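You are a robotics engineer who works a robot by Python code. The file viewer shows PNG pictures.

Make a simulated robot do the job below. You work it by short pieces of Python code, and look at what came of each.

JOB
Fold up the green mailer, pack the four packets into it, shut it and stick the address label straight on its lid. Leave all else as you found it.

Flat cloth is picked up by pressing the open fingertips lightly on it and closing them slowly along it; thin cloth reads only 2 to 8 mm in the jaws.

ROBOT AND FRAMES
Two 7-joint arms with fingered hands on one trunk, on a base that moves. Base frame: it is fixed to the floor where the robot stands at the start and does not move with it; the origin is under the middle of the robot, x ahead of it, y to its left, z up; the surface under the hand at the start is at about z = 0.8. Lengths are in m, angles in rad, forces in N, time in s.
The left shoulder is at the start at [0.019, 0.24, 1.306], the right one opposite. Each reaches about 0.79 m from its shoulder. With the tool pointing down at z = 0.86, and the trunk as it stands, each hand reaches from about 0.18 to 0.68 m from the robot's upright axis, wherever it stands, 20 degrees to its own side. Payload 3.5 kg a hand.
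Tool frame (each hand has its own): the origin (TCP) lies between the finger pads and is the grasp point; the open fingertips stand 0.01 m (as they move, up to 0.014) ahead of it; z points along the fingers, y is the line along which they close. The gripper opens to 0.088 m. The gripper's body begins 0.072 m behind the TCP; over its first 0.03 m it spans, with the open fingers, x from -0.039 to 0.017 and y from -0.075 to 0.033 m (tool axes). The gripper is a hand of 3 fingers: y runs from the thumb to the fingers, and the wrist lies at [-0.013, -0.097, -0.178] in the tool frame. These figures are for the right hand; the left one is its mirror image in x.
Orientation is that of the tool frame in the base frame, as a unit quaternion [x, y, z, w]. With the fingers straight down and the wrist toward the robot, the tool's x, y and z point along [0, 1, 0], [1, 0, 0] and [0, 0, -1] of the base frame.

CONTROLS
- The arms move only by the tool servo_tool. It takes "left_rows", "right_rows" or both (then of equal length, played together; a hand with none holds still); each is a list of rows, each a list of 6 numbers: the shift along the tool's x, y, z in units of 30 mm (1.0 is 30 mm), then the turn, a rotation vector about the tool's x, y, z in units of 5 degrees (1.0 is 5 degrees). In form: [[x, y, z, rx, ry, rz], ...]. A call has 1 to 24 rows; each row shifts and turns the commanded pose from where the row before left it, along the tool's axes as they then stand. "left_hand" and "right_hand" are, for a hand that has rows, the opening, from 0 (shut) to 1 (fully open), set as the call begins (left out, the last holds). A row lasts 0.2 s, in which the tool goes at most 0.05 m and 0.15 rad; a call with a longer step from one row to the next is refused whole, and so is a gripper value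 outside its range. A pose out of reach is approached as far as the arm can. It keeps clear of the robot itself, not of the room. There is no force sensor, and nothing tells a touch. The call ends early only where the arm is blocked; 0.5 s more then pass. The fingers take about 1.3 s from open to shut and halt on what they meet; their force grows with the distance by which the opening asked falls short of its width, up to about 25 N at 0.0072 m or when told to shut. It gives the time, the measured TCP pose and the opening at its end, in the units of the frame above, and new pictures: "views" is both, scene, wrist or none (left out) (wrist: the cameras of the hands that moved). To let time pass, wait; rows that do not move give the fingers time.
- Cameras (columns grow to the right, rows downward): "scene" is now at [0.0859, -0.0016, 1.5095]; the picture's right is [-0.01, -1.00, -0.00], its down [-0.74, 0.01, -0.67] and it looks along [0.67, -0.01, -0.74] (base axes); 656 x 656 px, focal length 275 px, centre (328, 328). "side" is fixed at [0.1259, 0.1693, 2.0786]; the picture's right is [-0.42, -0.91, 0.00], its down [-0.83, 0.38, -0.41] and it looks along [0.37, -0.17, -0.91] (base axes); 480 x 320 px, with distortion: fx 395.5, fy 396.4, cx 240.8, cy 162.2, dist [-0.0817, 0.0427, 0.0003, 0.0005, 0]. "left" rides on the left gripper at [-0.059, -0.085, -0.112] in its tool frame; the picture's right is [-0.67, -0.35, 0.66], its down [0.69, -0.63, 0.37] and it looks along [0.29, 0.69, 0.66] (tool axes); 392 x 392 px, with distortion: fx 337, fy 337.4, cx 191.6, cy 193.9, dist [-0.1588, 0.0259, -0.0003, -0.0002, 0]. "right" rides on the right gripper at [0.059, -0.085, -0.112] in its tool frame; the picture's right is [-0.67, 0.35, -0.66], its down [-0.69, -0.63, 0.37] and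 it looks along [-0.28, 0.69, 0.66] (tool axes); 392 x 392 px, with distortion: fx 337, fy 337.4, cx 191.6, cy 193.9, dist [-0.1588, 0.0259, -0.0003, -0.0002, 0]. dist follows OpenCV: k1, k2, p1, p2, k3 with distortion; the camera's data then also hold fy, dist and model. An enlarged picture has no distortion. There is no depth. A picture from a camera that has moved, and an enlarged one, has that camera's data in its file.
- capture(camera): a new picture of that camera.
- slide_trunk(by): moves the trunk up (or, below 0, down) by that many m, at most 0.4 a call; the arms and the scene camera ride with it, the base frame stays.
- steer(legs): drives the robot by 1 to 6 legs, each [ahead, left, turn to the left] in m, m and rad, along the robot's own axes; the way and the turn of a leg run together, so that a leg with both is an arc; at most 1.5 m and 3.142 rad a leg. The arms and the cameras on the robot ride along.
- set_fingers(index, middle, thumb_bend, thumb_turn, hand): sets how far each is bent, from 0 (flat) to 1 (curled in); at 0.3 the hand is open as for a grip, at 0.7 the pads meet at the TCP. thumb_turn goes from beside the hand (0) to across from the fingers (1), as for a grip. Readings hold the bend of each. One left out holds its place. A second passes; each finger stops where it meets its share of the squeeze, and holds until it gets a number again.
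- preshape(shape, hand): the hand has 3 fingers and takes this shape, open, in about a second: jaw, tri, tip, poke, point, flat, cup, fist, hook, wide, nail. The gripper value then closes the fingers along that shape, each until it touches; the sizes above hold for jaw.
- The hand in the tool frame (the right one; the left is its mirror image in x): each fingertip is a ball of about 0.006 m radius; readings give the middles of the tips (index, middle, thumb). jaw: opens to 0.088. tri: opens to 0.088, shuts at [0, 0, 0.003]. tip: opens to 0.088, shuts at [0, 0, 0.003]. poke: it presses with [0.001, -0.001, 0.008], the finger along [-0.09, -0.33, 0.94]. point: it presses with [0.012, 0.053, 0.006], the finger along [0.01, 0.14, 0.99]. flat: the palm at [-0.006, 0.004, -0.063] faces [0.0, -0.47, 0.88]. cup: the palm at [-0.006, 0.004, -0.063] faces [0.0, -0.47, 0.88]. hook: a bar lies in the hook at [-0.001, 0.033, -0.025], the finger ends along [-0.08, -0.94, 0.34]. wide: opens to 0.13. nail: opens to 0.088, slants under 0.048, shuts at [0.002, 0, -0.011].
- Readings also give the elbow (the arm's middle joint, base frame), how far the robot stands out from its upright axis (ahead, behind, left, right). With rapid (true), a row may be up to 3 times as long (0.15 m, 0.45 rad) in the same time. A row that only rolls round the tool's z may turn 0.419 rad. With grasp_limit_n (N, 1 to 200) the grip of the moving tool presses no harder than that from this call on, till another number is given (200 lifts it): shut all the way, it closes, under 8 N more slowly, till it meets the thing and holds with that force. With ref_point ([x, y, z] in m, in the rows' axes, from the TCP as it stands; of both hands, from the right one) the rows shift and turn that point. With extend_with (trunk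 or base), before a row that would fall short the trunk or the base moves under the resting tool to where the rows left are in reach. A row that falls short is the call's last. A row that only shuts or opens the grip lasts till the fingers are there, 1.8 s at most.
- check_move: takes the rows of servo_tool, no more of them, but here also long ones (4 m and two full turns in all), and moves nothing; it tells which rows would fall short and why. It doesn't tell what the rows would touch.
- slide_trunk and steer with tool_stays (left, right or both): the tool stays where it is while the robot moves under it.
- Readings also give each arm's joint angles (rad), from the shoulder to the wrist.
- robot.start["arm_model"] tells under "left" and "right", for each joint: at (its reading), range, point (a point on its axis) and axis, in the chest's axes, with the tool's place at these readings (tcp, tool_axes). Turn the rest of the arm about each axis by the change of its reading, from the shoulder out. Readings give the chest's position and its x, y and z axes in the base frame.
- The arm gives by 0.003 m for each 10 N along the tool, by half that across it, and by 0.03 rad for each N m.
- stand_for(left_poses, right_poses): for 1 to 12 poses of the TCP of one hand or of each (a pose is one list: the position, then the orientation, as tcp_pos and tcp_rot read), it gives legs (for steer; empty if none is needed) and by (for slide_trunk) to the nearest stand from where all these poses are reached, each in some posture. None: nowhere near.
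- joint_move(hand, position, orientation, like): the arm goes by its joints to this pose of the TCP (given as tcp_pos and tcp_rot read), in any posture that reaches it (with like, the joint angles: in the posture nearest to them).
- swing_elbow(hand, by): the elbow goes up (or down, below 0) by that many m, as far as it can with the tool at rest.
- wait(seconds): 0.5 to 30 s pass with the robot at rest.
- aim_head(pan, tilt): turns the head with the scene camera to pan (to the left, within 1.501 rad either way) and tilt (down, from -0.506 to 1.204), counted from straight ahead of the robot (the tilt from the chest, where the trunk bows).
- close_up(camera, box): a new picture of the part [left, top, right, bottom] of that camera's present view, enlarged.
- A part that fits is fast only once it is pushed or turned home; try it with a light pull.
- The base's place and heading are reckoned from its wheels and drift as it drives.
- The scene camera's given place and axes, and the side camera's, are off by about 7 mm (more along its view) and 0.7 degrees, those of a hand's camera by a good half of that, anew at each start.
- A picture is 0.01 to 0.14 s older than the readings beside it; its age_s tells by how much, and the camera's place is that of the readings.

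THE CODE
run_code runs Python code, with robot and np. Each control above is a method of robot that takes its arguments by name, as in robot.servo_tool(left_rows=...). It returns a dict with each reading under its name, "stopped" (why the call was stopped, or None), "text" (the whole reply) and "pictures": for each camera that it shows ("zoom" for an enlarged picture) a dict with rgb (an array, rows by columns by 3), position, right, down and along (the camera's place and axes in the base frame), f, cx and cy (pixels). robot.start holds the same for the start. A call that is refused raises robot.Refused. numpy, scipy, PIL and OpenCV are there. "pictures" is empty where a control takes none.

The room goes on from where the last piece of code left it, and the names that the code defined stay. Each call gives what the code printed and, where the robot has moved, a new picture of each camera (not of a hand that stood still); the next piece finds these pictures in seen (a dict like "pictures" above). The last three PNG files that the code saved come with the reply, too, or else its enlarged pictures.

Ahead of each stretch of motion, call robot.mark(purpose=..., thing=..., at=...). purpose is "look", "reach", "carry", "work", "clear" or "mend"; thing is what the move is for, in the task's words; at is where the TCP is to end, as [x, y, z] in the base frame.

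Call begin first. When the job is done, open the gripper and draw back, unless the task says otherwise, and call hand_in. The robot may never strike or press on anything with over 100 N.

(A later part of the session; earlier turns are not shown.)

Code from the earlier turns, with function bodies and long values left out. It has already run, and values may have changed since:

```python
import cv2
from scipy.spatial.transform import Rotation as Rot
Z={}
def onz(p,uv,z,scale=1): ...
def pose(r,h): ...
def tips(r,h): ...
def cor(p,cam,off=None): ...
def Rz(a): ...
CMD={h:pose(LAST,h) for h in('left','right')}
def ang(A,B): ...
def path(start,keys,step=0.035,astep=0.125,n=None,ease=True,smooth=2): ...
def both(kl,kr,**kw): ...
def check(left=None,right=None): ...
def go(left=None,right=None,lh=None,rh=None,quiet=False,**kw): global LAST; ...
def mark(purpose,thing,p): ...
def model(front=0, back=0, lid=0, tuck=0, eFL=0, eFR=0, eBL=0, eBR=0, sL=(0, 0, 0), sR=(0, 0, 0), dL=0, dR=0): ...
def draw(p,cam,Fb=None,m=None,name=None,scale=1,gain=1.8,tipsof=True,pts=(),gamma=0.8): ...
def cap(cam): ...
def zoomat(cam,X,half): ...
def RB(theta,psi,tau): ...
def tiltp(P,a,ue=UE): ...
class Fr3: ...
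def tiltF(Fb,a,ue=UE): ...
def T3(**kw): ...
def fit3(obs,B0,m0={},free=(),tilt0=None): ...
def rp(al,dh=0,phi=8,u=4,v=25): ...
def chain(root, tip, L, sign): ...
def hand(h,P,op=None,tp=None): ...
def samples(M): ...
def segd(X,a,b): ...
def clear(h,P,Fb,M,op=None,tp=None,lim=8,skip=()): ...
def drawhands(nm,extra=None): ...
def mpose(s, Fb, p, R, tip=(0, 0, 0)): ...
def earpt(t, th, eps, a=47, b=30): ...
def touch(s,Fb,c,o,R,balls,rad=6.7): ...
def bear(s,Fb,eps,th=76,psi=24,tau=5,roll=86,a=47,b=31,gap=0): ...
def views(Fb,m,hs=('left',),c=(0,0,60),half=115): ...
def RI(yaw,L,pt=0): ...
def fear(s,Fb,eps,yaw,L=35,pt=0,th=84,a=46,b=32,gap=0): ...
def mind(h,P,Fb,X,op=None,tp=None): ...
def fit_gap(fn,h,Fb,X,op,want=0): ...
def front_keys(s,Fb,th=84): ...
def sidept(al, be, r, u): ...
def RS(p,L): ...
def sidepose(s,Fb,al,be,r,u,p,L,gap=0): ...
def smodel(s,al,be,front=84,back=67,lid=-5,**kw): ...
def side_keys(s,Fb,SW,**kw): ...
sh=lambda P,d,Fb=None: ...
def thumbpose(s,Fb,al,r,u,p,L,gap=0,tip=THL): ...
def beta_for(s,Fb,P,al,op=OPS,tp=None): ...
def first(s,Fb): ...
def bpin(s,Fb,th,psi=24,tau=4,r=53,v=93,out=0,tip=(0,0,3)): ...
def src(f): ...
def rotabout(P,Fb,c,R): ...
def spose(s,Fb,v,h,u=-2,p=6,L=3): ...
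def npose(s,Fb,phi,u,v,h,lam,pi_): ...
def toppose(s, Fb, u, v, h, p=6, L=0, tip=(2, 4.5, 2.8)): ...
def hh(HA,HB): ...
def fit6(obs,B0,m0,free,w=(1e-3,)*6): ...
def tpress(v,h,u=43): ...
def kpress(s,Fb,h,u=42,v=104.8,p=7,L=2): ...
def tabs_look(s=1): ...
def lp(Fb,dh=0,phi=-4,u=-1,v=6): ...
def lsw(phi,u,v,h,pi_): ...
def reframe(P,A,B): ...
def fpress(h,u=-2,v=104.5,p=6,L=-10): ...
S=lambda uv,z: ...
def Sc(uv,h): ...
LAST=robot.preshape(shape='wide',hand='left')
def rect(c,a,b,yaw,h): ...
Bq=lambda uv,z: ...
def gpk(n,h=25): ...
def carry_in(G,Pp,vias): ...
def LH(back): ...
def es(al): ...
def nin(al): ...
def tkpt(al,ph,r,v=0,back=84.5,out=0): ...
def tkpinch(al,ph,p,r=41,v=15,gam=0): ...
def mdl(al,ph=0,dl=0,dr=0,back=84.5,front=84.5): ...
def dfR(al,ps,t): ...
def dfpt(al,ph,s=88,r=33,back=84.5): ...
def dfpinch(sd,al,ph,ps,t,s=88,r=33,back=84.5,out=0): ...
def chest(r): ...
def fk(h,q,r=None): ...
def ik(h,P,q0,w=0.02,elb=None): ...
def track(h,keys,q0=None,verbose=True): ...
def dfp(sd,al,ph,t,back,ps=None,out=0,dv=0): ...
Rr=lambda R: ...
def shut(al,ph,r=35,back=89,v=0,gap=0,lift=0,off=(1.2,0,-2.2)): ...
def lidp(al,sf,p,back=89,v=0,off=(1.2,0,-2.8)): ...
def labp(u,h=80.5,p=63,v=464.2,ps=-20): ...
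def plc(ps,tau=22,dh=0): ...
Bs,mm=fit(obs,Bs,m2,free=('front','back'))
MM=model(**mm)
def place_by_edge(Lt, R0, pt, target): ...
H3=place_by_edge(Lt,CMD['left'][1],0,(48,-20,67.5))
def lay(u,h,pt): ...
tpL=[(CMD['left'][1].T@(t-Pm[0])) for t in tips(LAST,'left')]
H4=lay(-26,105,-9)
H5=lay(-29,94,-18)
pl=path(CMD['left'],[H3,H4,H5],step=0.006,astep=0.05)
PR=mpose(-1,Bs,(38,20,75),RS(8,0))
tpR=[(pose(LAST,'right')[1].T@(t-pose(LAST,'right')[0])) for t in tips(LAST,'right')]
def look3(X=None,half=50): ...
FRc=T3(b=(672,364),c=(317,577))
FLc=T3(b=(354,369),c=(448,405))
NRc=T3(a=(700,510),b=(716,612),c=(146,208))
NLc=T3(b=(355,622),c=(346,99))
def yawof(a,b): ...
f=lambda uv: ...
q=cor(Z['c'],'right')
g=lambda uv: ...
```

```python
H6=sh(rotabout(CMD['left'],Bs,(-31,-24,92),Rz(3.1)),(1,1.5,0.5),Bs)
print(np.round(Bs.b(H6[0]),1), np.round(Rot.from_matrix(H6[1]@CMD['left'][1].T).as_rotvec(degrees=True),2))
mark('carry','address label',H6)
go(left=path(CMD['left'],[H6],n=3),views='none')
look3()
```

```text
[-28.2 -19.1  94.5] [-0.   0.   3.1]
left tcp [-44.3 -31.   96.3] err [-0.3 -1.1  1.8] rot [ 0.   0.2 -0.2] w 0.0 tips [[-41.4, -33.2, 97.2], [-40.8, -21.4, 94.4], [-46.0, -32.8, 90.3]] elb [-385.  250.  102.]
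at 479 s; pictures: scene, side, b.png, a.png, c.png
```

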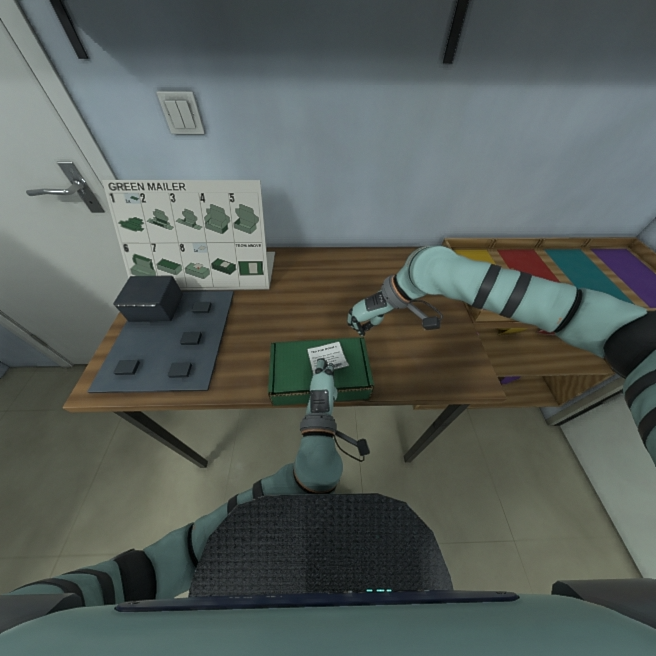

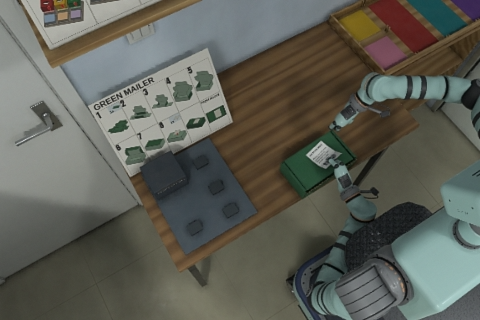

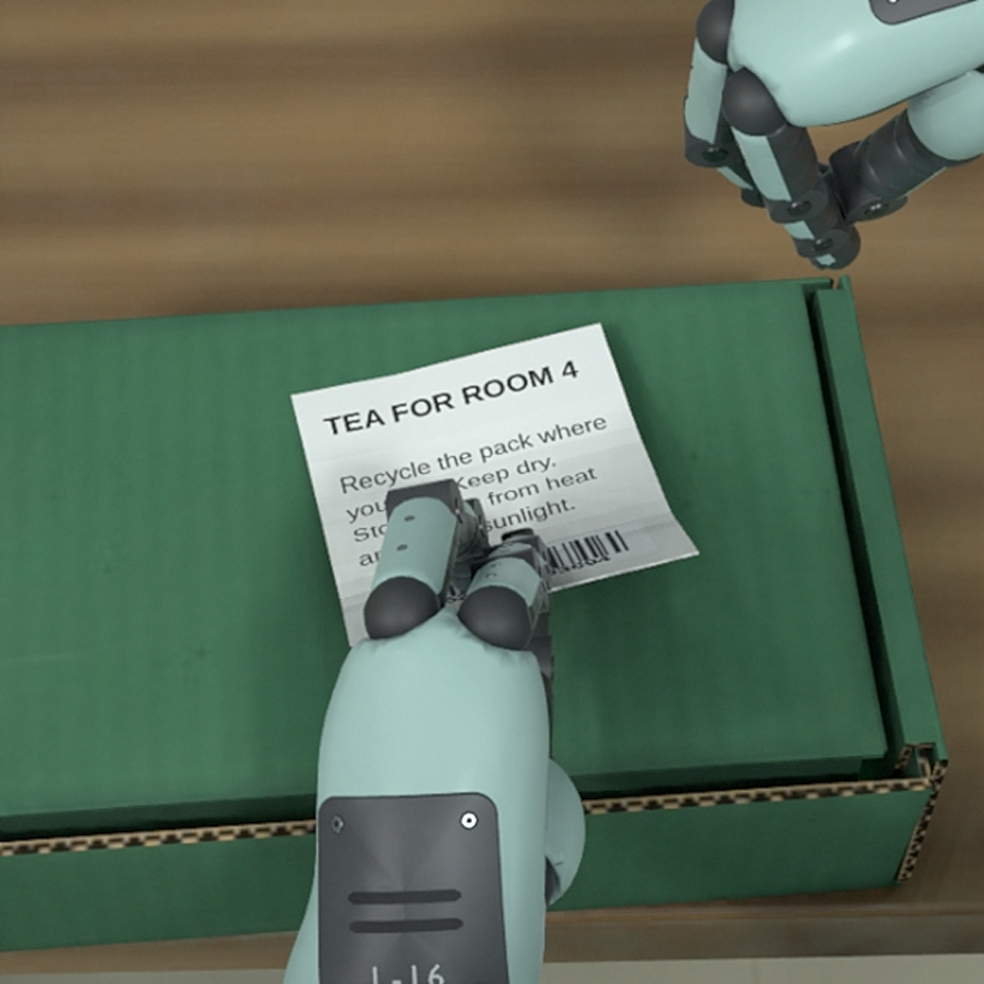

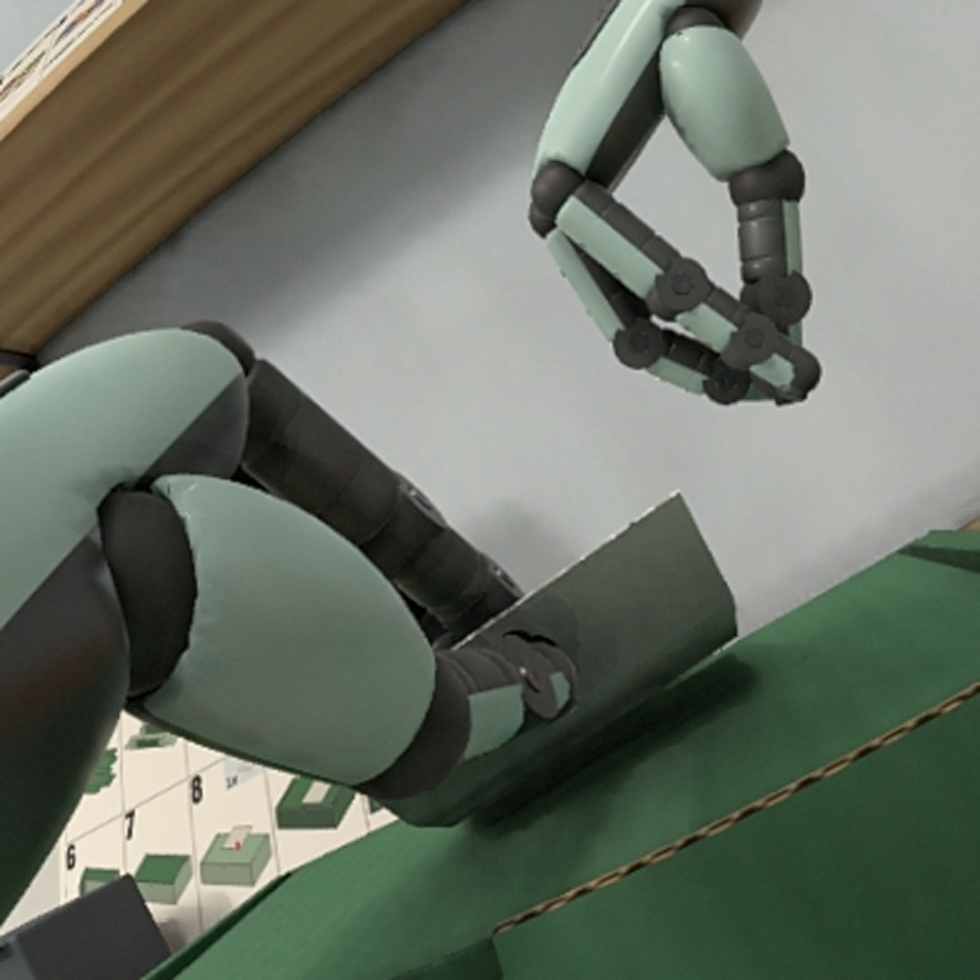

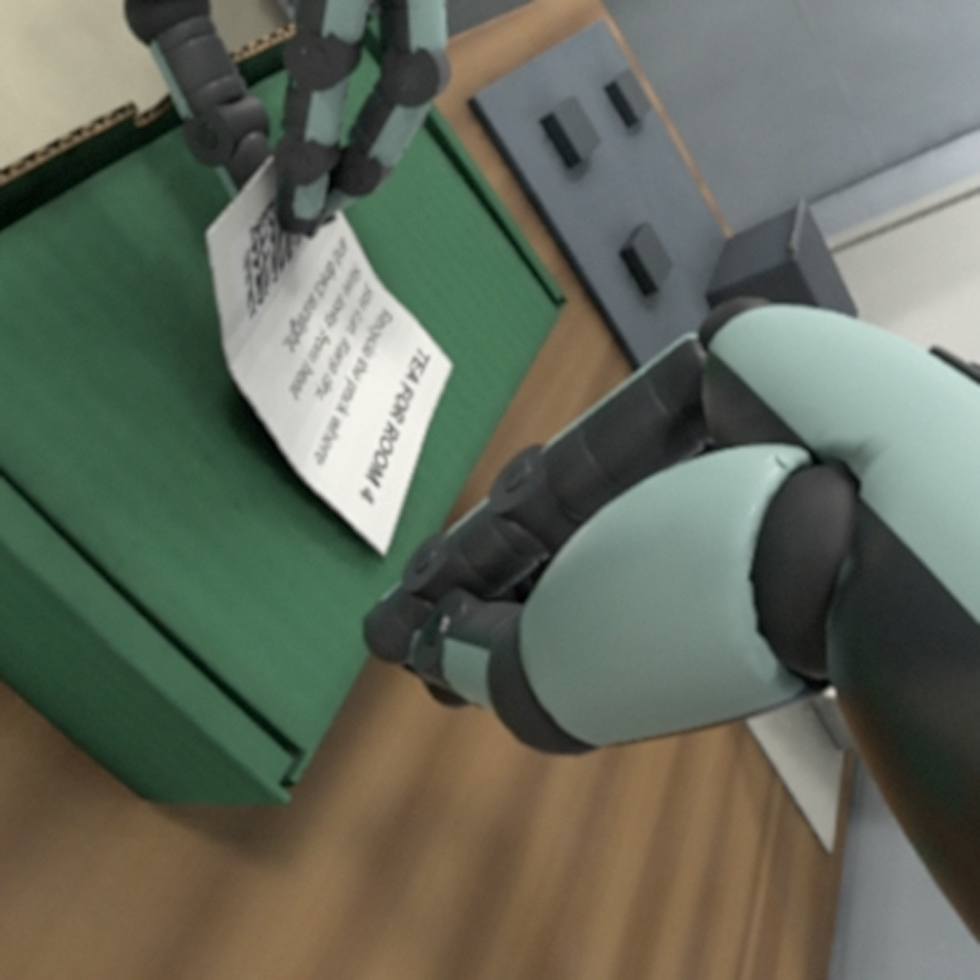

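```python
FRc=T3(b=(601,323),c=(386,556)); FLc=T3(b=(291,395),c=(453,363)); NRc=T3(a=(680,491),b=(699,554),c=(206,234))
for n,X in (('FR',FRc),('FL',FLc),('NR',NRc)): print(n,np.round(Bs.b(X),1))
print('far yaw',yawof(FRc,FLc)); d=Bs.b(FRc)-Bs.b(NRc); print('side',np.degrees(np.arctan2(d[1],d[0])))
import time
print(LAST['left_fingertips'],LAST['left_bend'])
for i in range(3):
    time.sleep(0.5)
    r=robot.capture(camera='scene'); print(r.get('t'),r.get('left_fingertips'),r.get('left_bend'),r.get('left_tcp_pos'))
p=zoomat('scene',Bs.w((5,-20,72)),50); draw(p,'scene',Bs,None,'b',1.5,1.3,tipsof=False)
p=zoomat('left',pose(LAST,'left')[0],60); draw(p,'left',Bs,None,'d',2,2.2,tipsof=True)
p=zoomat('right',pose(LAST,'left')[0],60); draw(p,'right',Bs,None,'e',2,1.5,tipsof=True)
```

```text
[ 38.1 -55.5  71.1] [0.4 0.4]
[21.3 18.9 67. ] [0.6 0.6]
[-46.4 -70.7 105.6] [0.2 0.6 0.6]
FR [ 52.5 -49.   71.1]
FL [39.7 26.1 67. ]
NR [-32.7 -59.7 105.6]
far yaw 9.660399597335477
side 7.172621690268959
[[-0.0021, 0.002, 0.0024], [0.01, 0.0017, 0.0023], [-0.0006, -0.0061, 0.002]] [0.7, 0.72, 0.69, 1.0]
None None None None
None None None None
None None None None
at 479 s; pictures: b.png, d.png, e.png
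```

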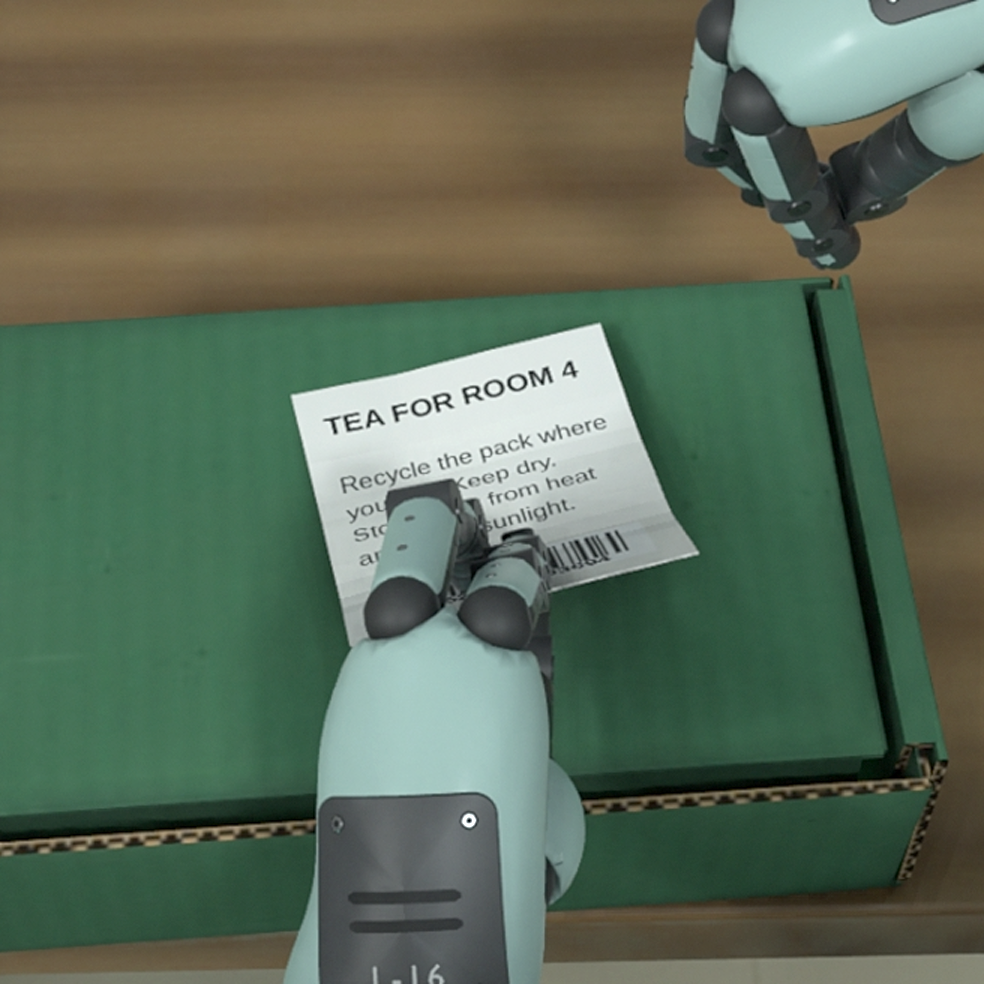

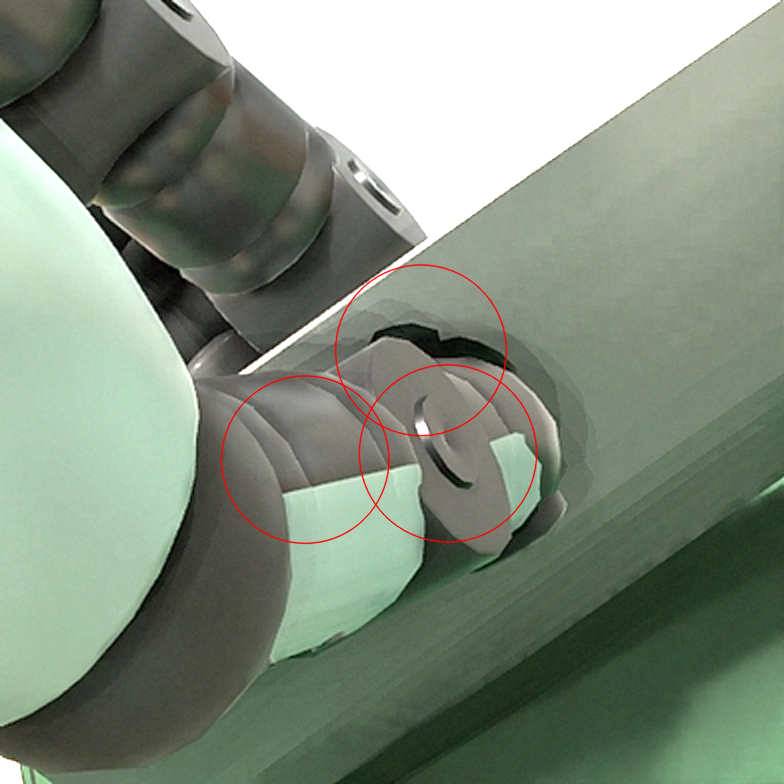

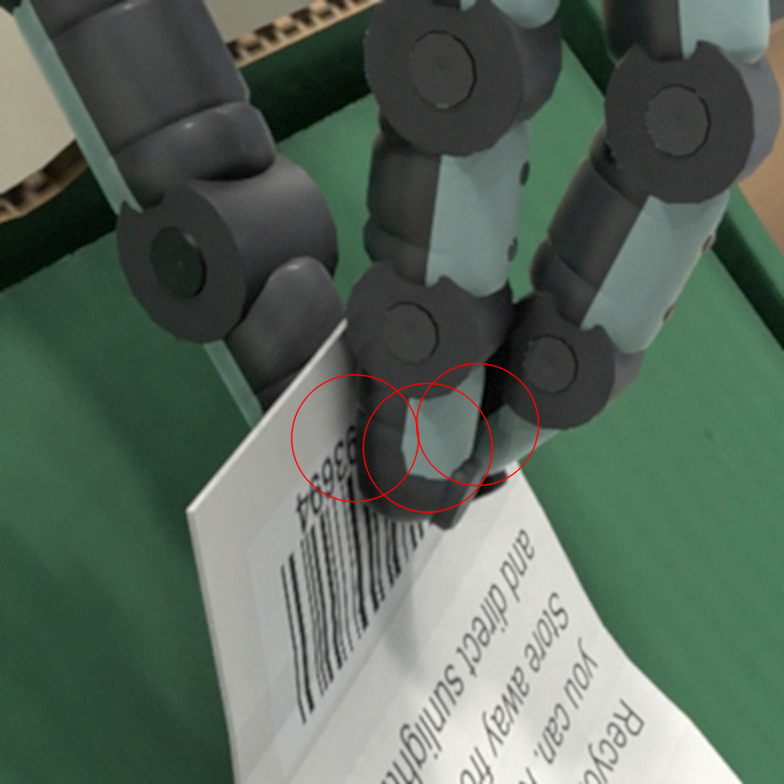

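```python
def labyaw(show=None):
    # far corners of the white label in the enlarged scene picture
    p=zoomat('scene',Bs.w((5,-20,72)),50); im=p['rgb'].astype(float)
    m=((im.min(2)>110)&(np.abs(im[...,0]-im[...,1])<14)).astype(np.uint8)
    m=cv2.morphologyEx(m,cv2.MORPH_CLOSE,np.ones((9,9),np.uint8))
    n,lb,st,ce=cv2.connectedComponentsWithStats(m); k=1+np.argmax(st[1:,4]); ys,xs=np.nonzero(lb==k)
    fl=np.argmin(xs+ys); fr=np.argmax(xs*0.6-ys); q=cor(p,'scene')
    A=onz(q,(xs[fr]+1,ys[fr]),0.8667); B=onz(q,(xs[fl],ys[fl]),0.8667)
    if show: draw(p,'scene',Bs,None,show,1.5,1.3,tipsof=False,pts=[A,B])
    return round(yawof(A,B),1),np.round(Bs.b(A)[:2],1),np.round(Bs.b(B)[:2],1)
print(labyaw())
for i in range(3):
    r=robot.wait(seconds=0.5); LAST=r
    print(r['t'],r['left_fingertips'],labyaw('b' if i==2 else None))
```

```text
(np.float64(11.3), array([ 55.4, -49.2]), array([40.4, 25.9]))
479.1 [[-0.0095, -0.0004, 0.0026], [0.0095, 0.0034, 0.0028], [-0.0017, -0.007, 0.0026]] (np.float64(-1.9), array([ 45.5, -62.7]), array([48., 13.]))
479.6 [[-0.0077, 0.0001, 0.0033], [0.0102, 0.0025, 0.0018], [-0.0015, -0.0061, 0.0007]] (np.float64(1.1), array([ 47.1, -58.8]), array([45.7, 16.4]))
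480.1 [[-0.0083, -0.0004, 0.0023], [0.0102, 0.0025, 0.0018], [-0.0017, -0.0066, 0.0005]] (np.float64(-3.2), array([ 44.6, -62.9]), array([48.8, 12.3]))
at 480 s; pictures: scene, side, b.png
```

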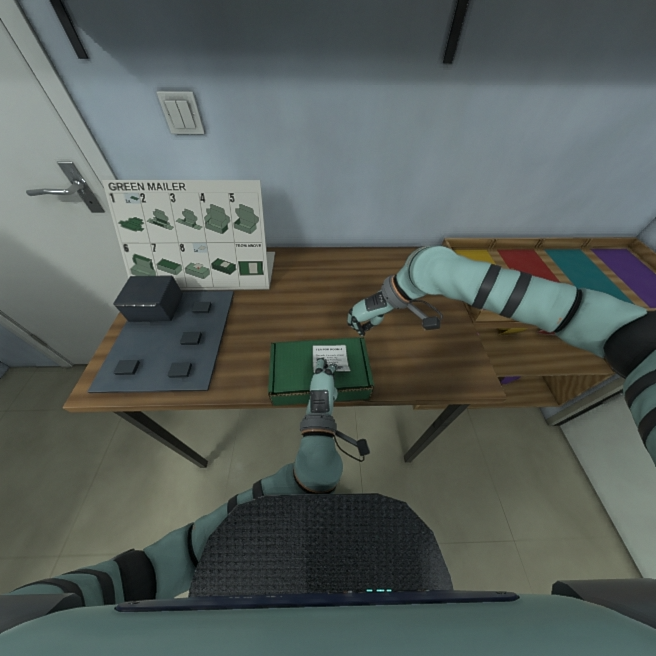

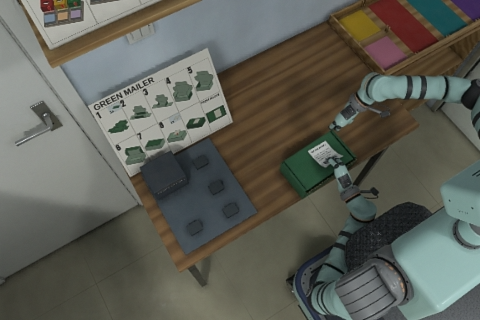

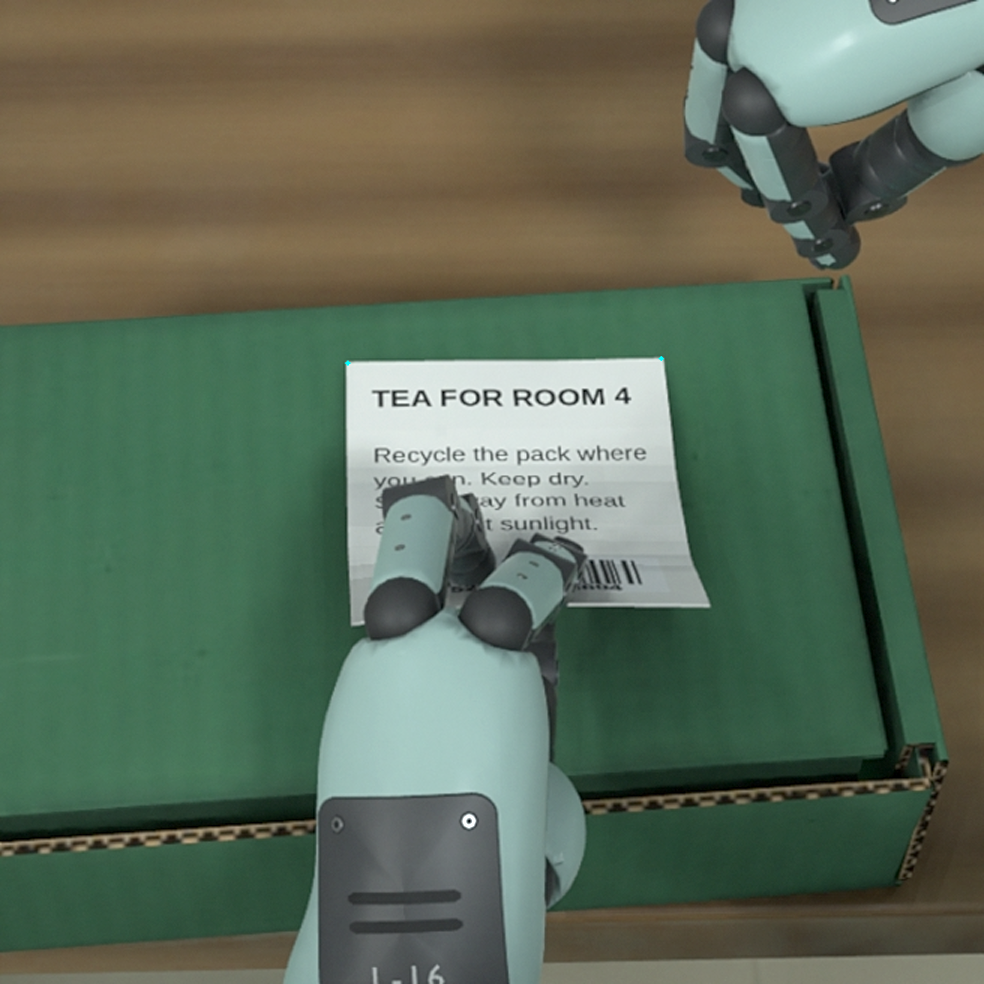

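```python
mark('mend','address label',H6)
r=go(left=[CMD['left']]*2,grasp_limit_n=4,views='none')
print(r['t'],r['left_fingertips'],labyaw())
for i in range(4):
    r=robot.wait(seconds=0.5); LAST=r
    print(r['t'],r['left_fingertips'],r['left_bend'],labyaw('b' if i==3 else None))
```

```text
left tcp [-44.3 -30.9  96.1] err [-0.3 -1.   1.6] rot [ 0.   0.3 -0.3] w 0.0 tips [[-41.5, -36.2, 96.8], [-40.3, -22.2, 93.6], [-46.7, -33.4, 89.4]] elb [-385.  250.  102.]
481.0 [[-0.0051, 0.0014, 0.0029], [0.0093, 0.0013, 0.0031], [-0.0012, -0.0072, 0.0019]] (np.float64(3.1), array([ 49.1, -55.8]), array([45. , 19.6]))
481.5 [[-0.0052, 0.0005, 0.0036], [0.009, 0.0025, 0.0029], [-0.001, -0.0086, 0.0019]] [0.71, 0.71, 0.68, 1.0] (np.float64(0.8), array([ 49.5, -56.2]), array([48.5, 19.5]))
482.0 [[-0.0046, 0.0007, 0.0038], [0.009, 0.0025, 0.0029], [-0.0002, -0.0077, 0.0017]] [0.7, 0.71, 0.68, 1.0] (np.float64(2.8), array([ 49.5, -56.6]), array([45.8, 18.9]))
482.5 [[-0.0046, 0.0007, 0.0038], [0.009, 0.0025, 0.0029], [-0.0002, -0.0077, 0.0017]] [0.7, 0.71, 0.67, 1.0] (np.float64(1.8), array([ 48.5, -57.6]), array([46.2, 17.8]))
483.0 [[-0.0046, 0.0007, 0.0038], [0.009, 0.0025, 0.0029], [-0.0002, -0.0077, 0.0017]] [0.7, 0.71, 0.67, 1.0] (np.float64(1.8), array([ 48.5, -57.6]), array([46.2, 17.8]))
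at 483 s; pictures: scene, side, b.png
```

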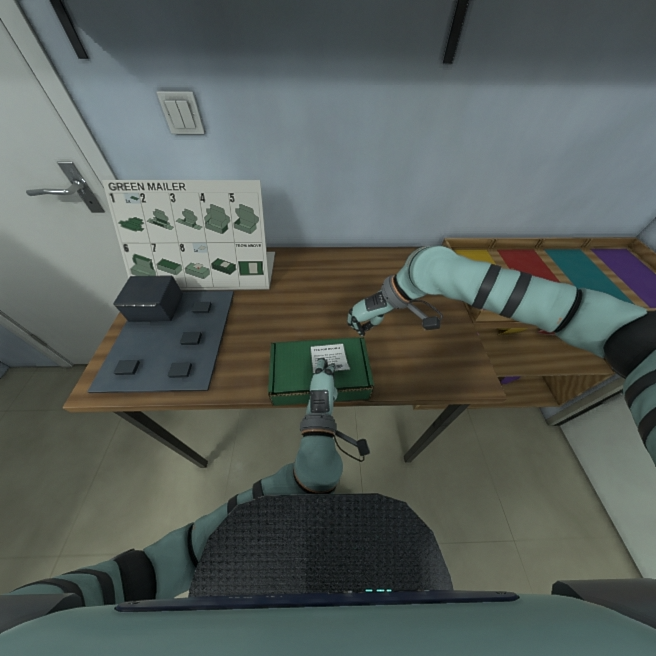

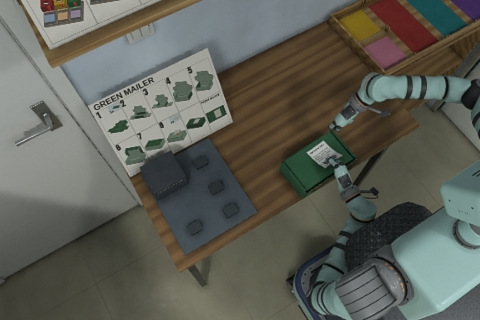

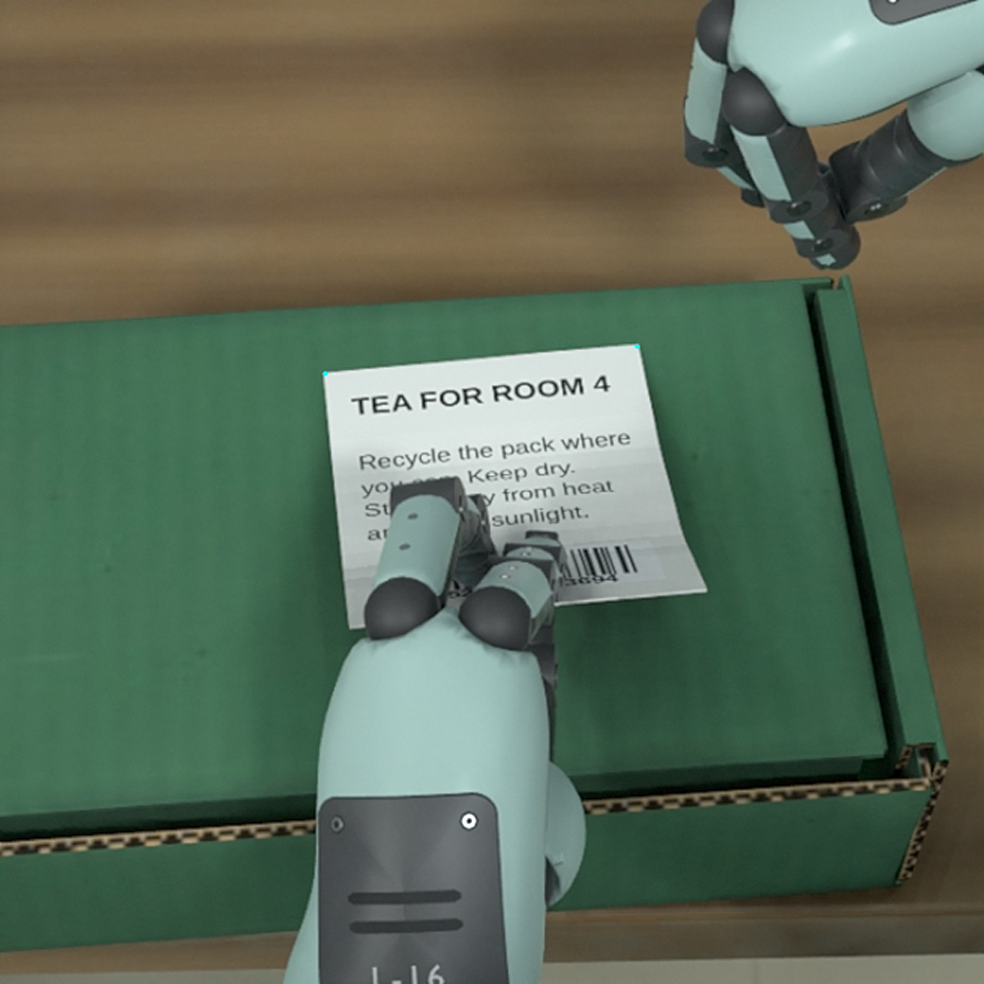

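```python
H7=rotabout(CMD['left'],Bs,(-28,-21,92),Rz(-1.6))
RP=lambda u,v,h: mpose(-1,Bs,(u,-v,h),RS(0,0))
R1=RP(33,-20,88)
print(hh(hand('left',H7,tp=tpL),hand('right',RP(33,-20,72),op=0)))
pl_,pr_=both([H7],[RP(36,-45,104),R1],step=0.022)
check(left=pl_,right=pr_+[RP(33,-20,72)][:0])
mark('reach','address label',R1)
r=go(left=pl_,right=pr_,views='none')
print(r['left_fingertips'],labyaw())
look3()
```

```text
(38, 'mid1', 'idx0')
CHECK: every row is in reach
left tcp [-44.1 -31.4  94.5] err [-0.1 -1.5  0. ] rot [-0.3  0.   0.1] w 0.0 tips [[-40.9, -36.5, 94.1], [-39.5, -22.8, 93.2], [-46.8, -32.9, 87.3]] elb [-381.  255.  100.]
right tcp [ 18.6 -27.4  89.8] err [1.5 0.1 1.8] rot [ 0.3 -0.  -0. ] w 0.0 tips [[13.9, -30.3, 87.9], [27.2, -27.4, 88.3], [19.4, -27.0, 89.5]] elb [-137. -350.  311.]
[[-0.0046, 0.0007, 0.0038], [0.009, 0.0025, 0.0029], [-0.0002, -0.0077, 0.0017]] (np.float64(0.5), array([ 49.9, -58. ]), array([49.3, 17. ]))
at 485 s; pictures: scene, right, side, b.png, a.png, c.png
```

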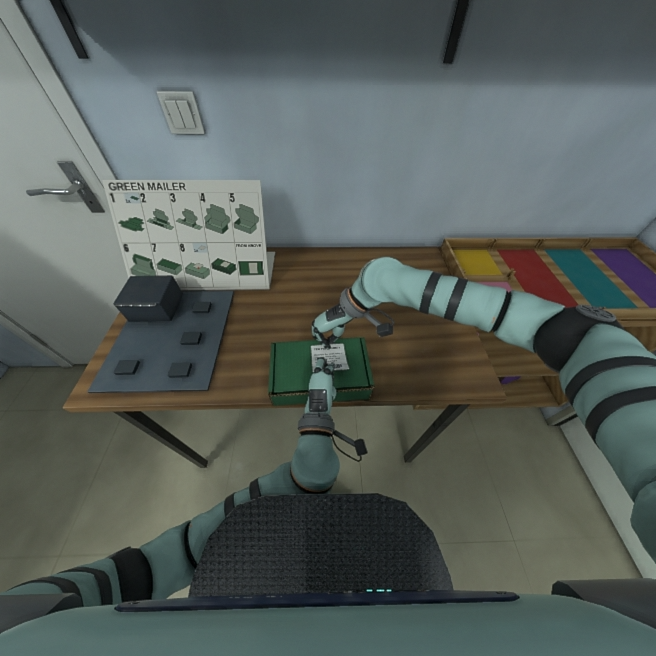

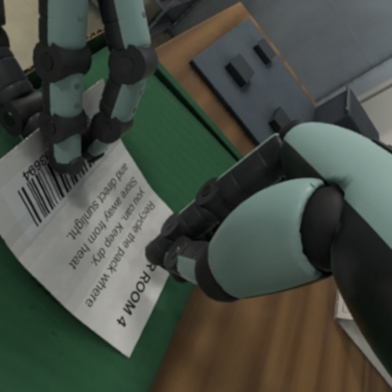

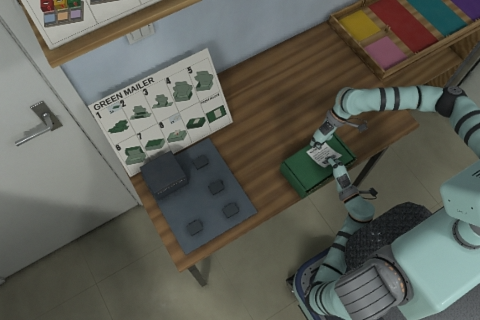

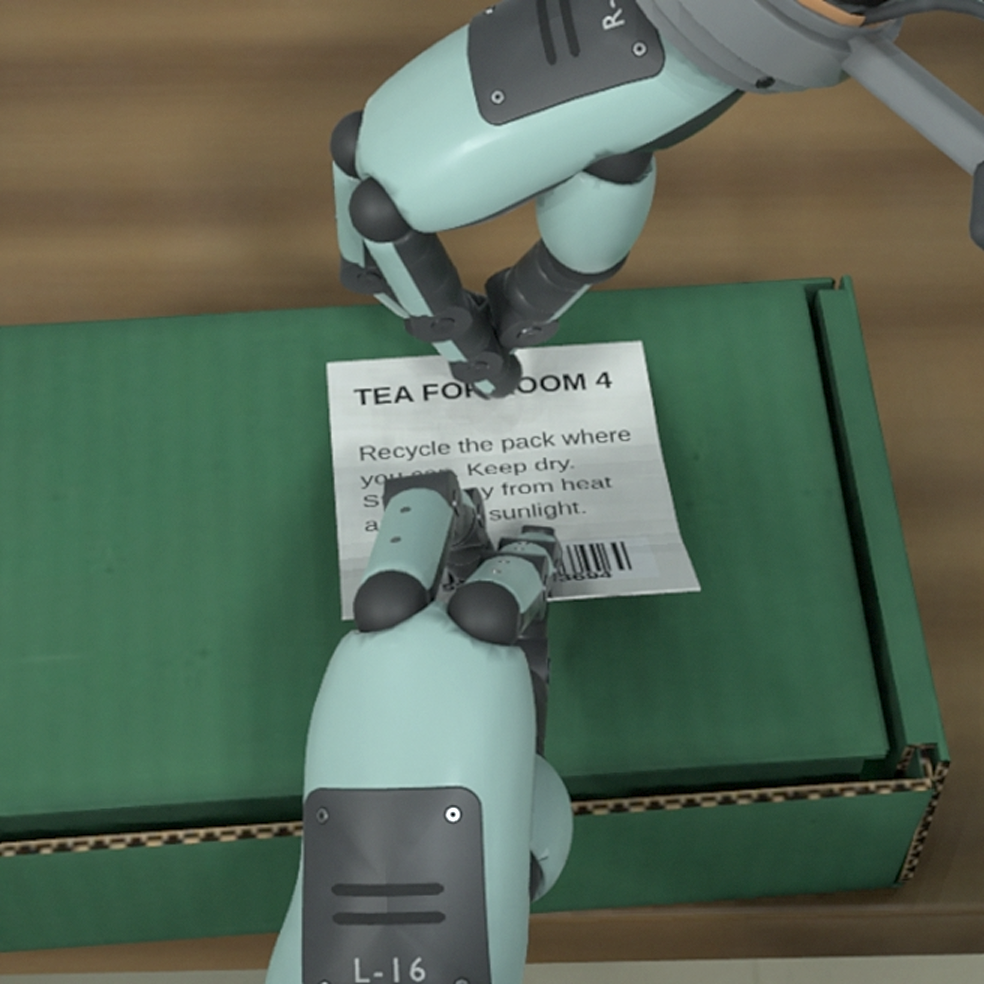

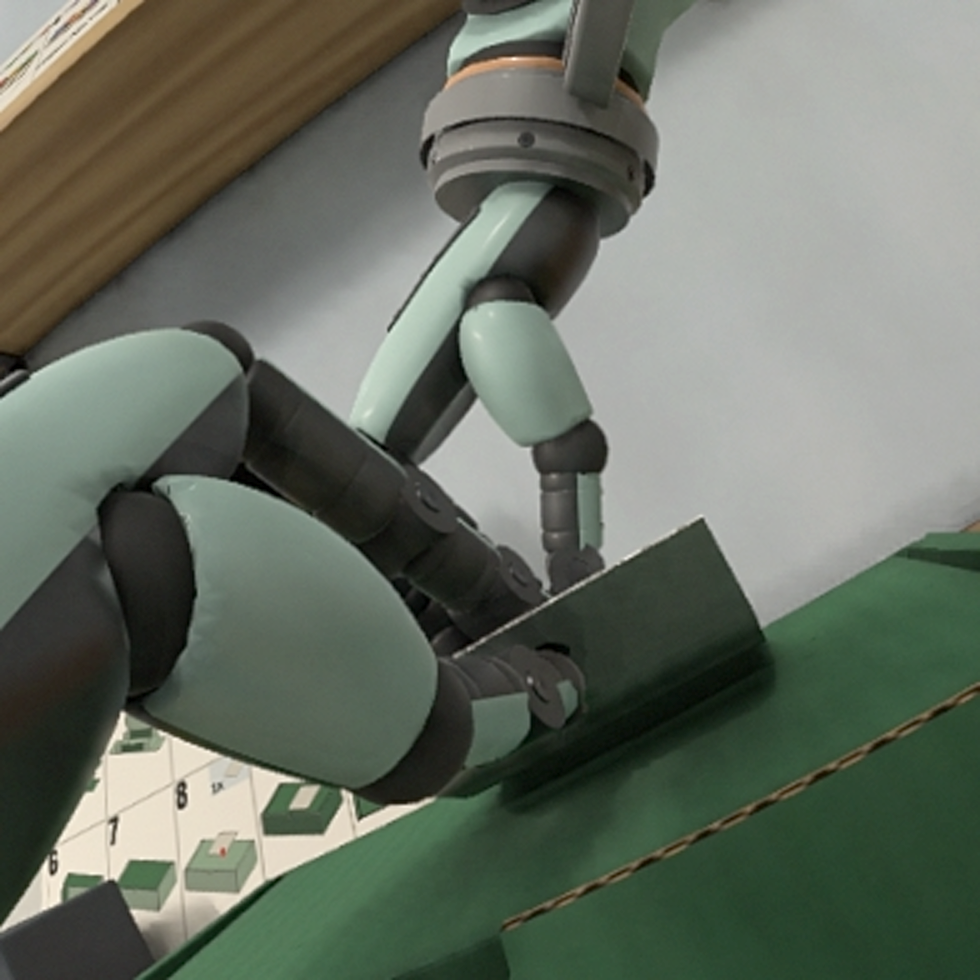

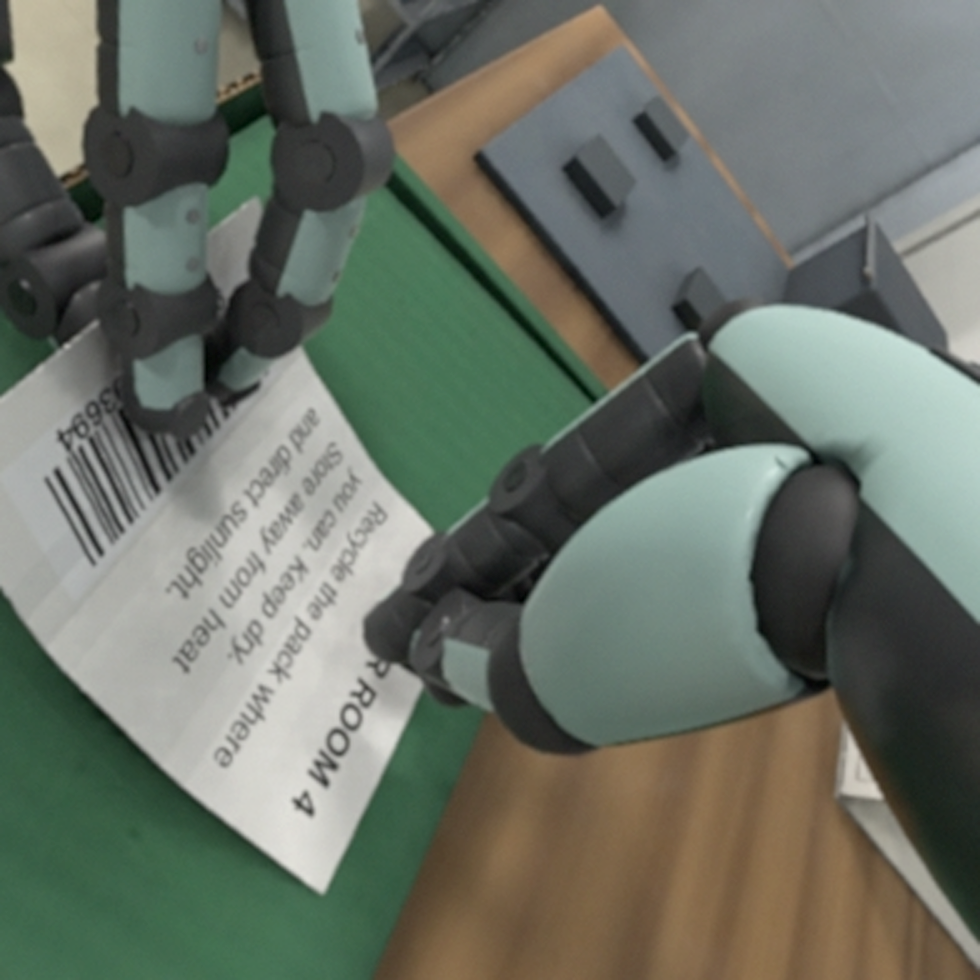

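```python
R2=RP(32,-20,69.5)
mark('work','address label',R2)
r=go(right=path(CMD['right'],[RP(32,-20,76)],n=2,ease=False)+path(RP(32,-20,76),[R2],n=3,ease=False)+[R2],views='none')
print(r['left_fingertips'],labyaw())
look3()
```

```text
right tcp [ 16.3 -25.8  75. ] err [0.2 1.8 5.5] rot [ 0.5 -0.1  0.1] w 0.0 tips [[11.6, -28.8, 73.1], [24.9, -25.8, 73.5], [17.0, -25.4, 74.7]] elb [-142. -347.  302.]
[[-0.0046, 0.0007, 0.0038], [0.009, 0.0025, 0.0029], [0.0001, -0.008, 0.002]] (np.float64(0.8), array([ 49.6, -58.6]), array([48.6, 16.9]))
at 486 s; pictures: scene, right, side, b.png, a.png, c.png
```

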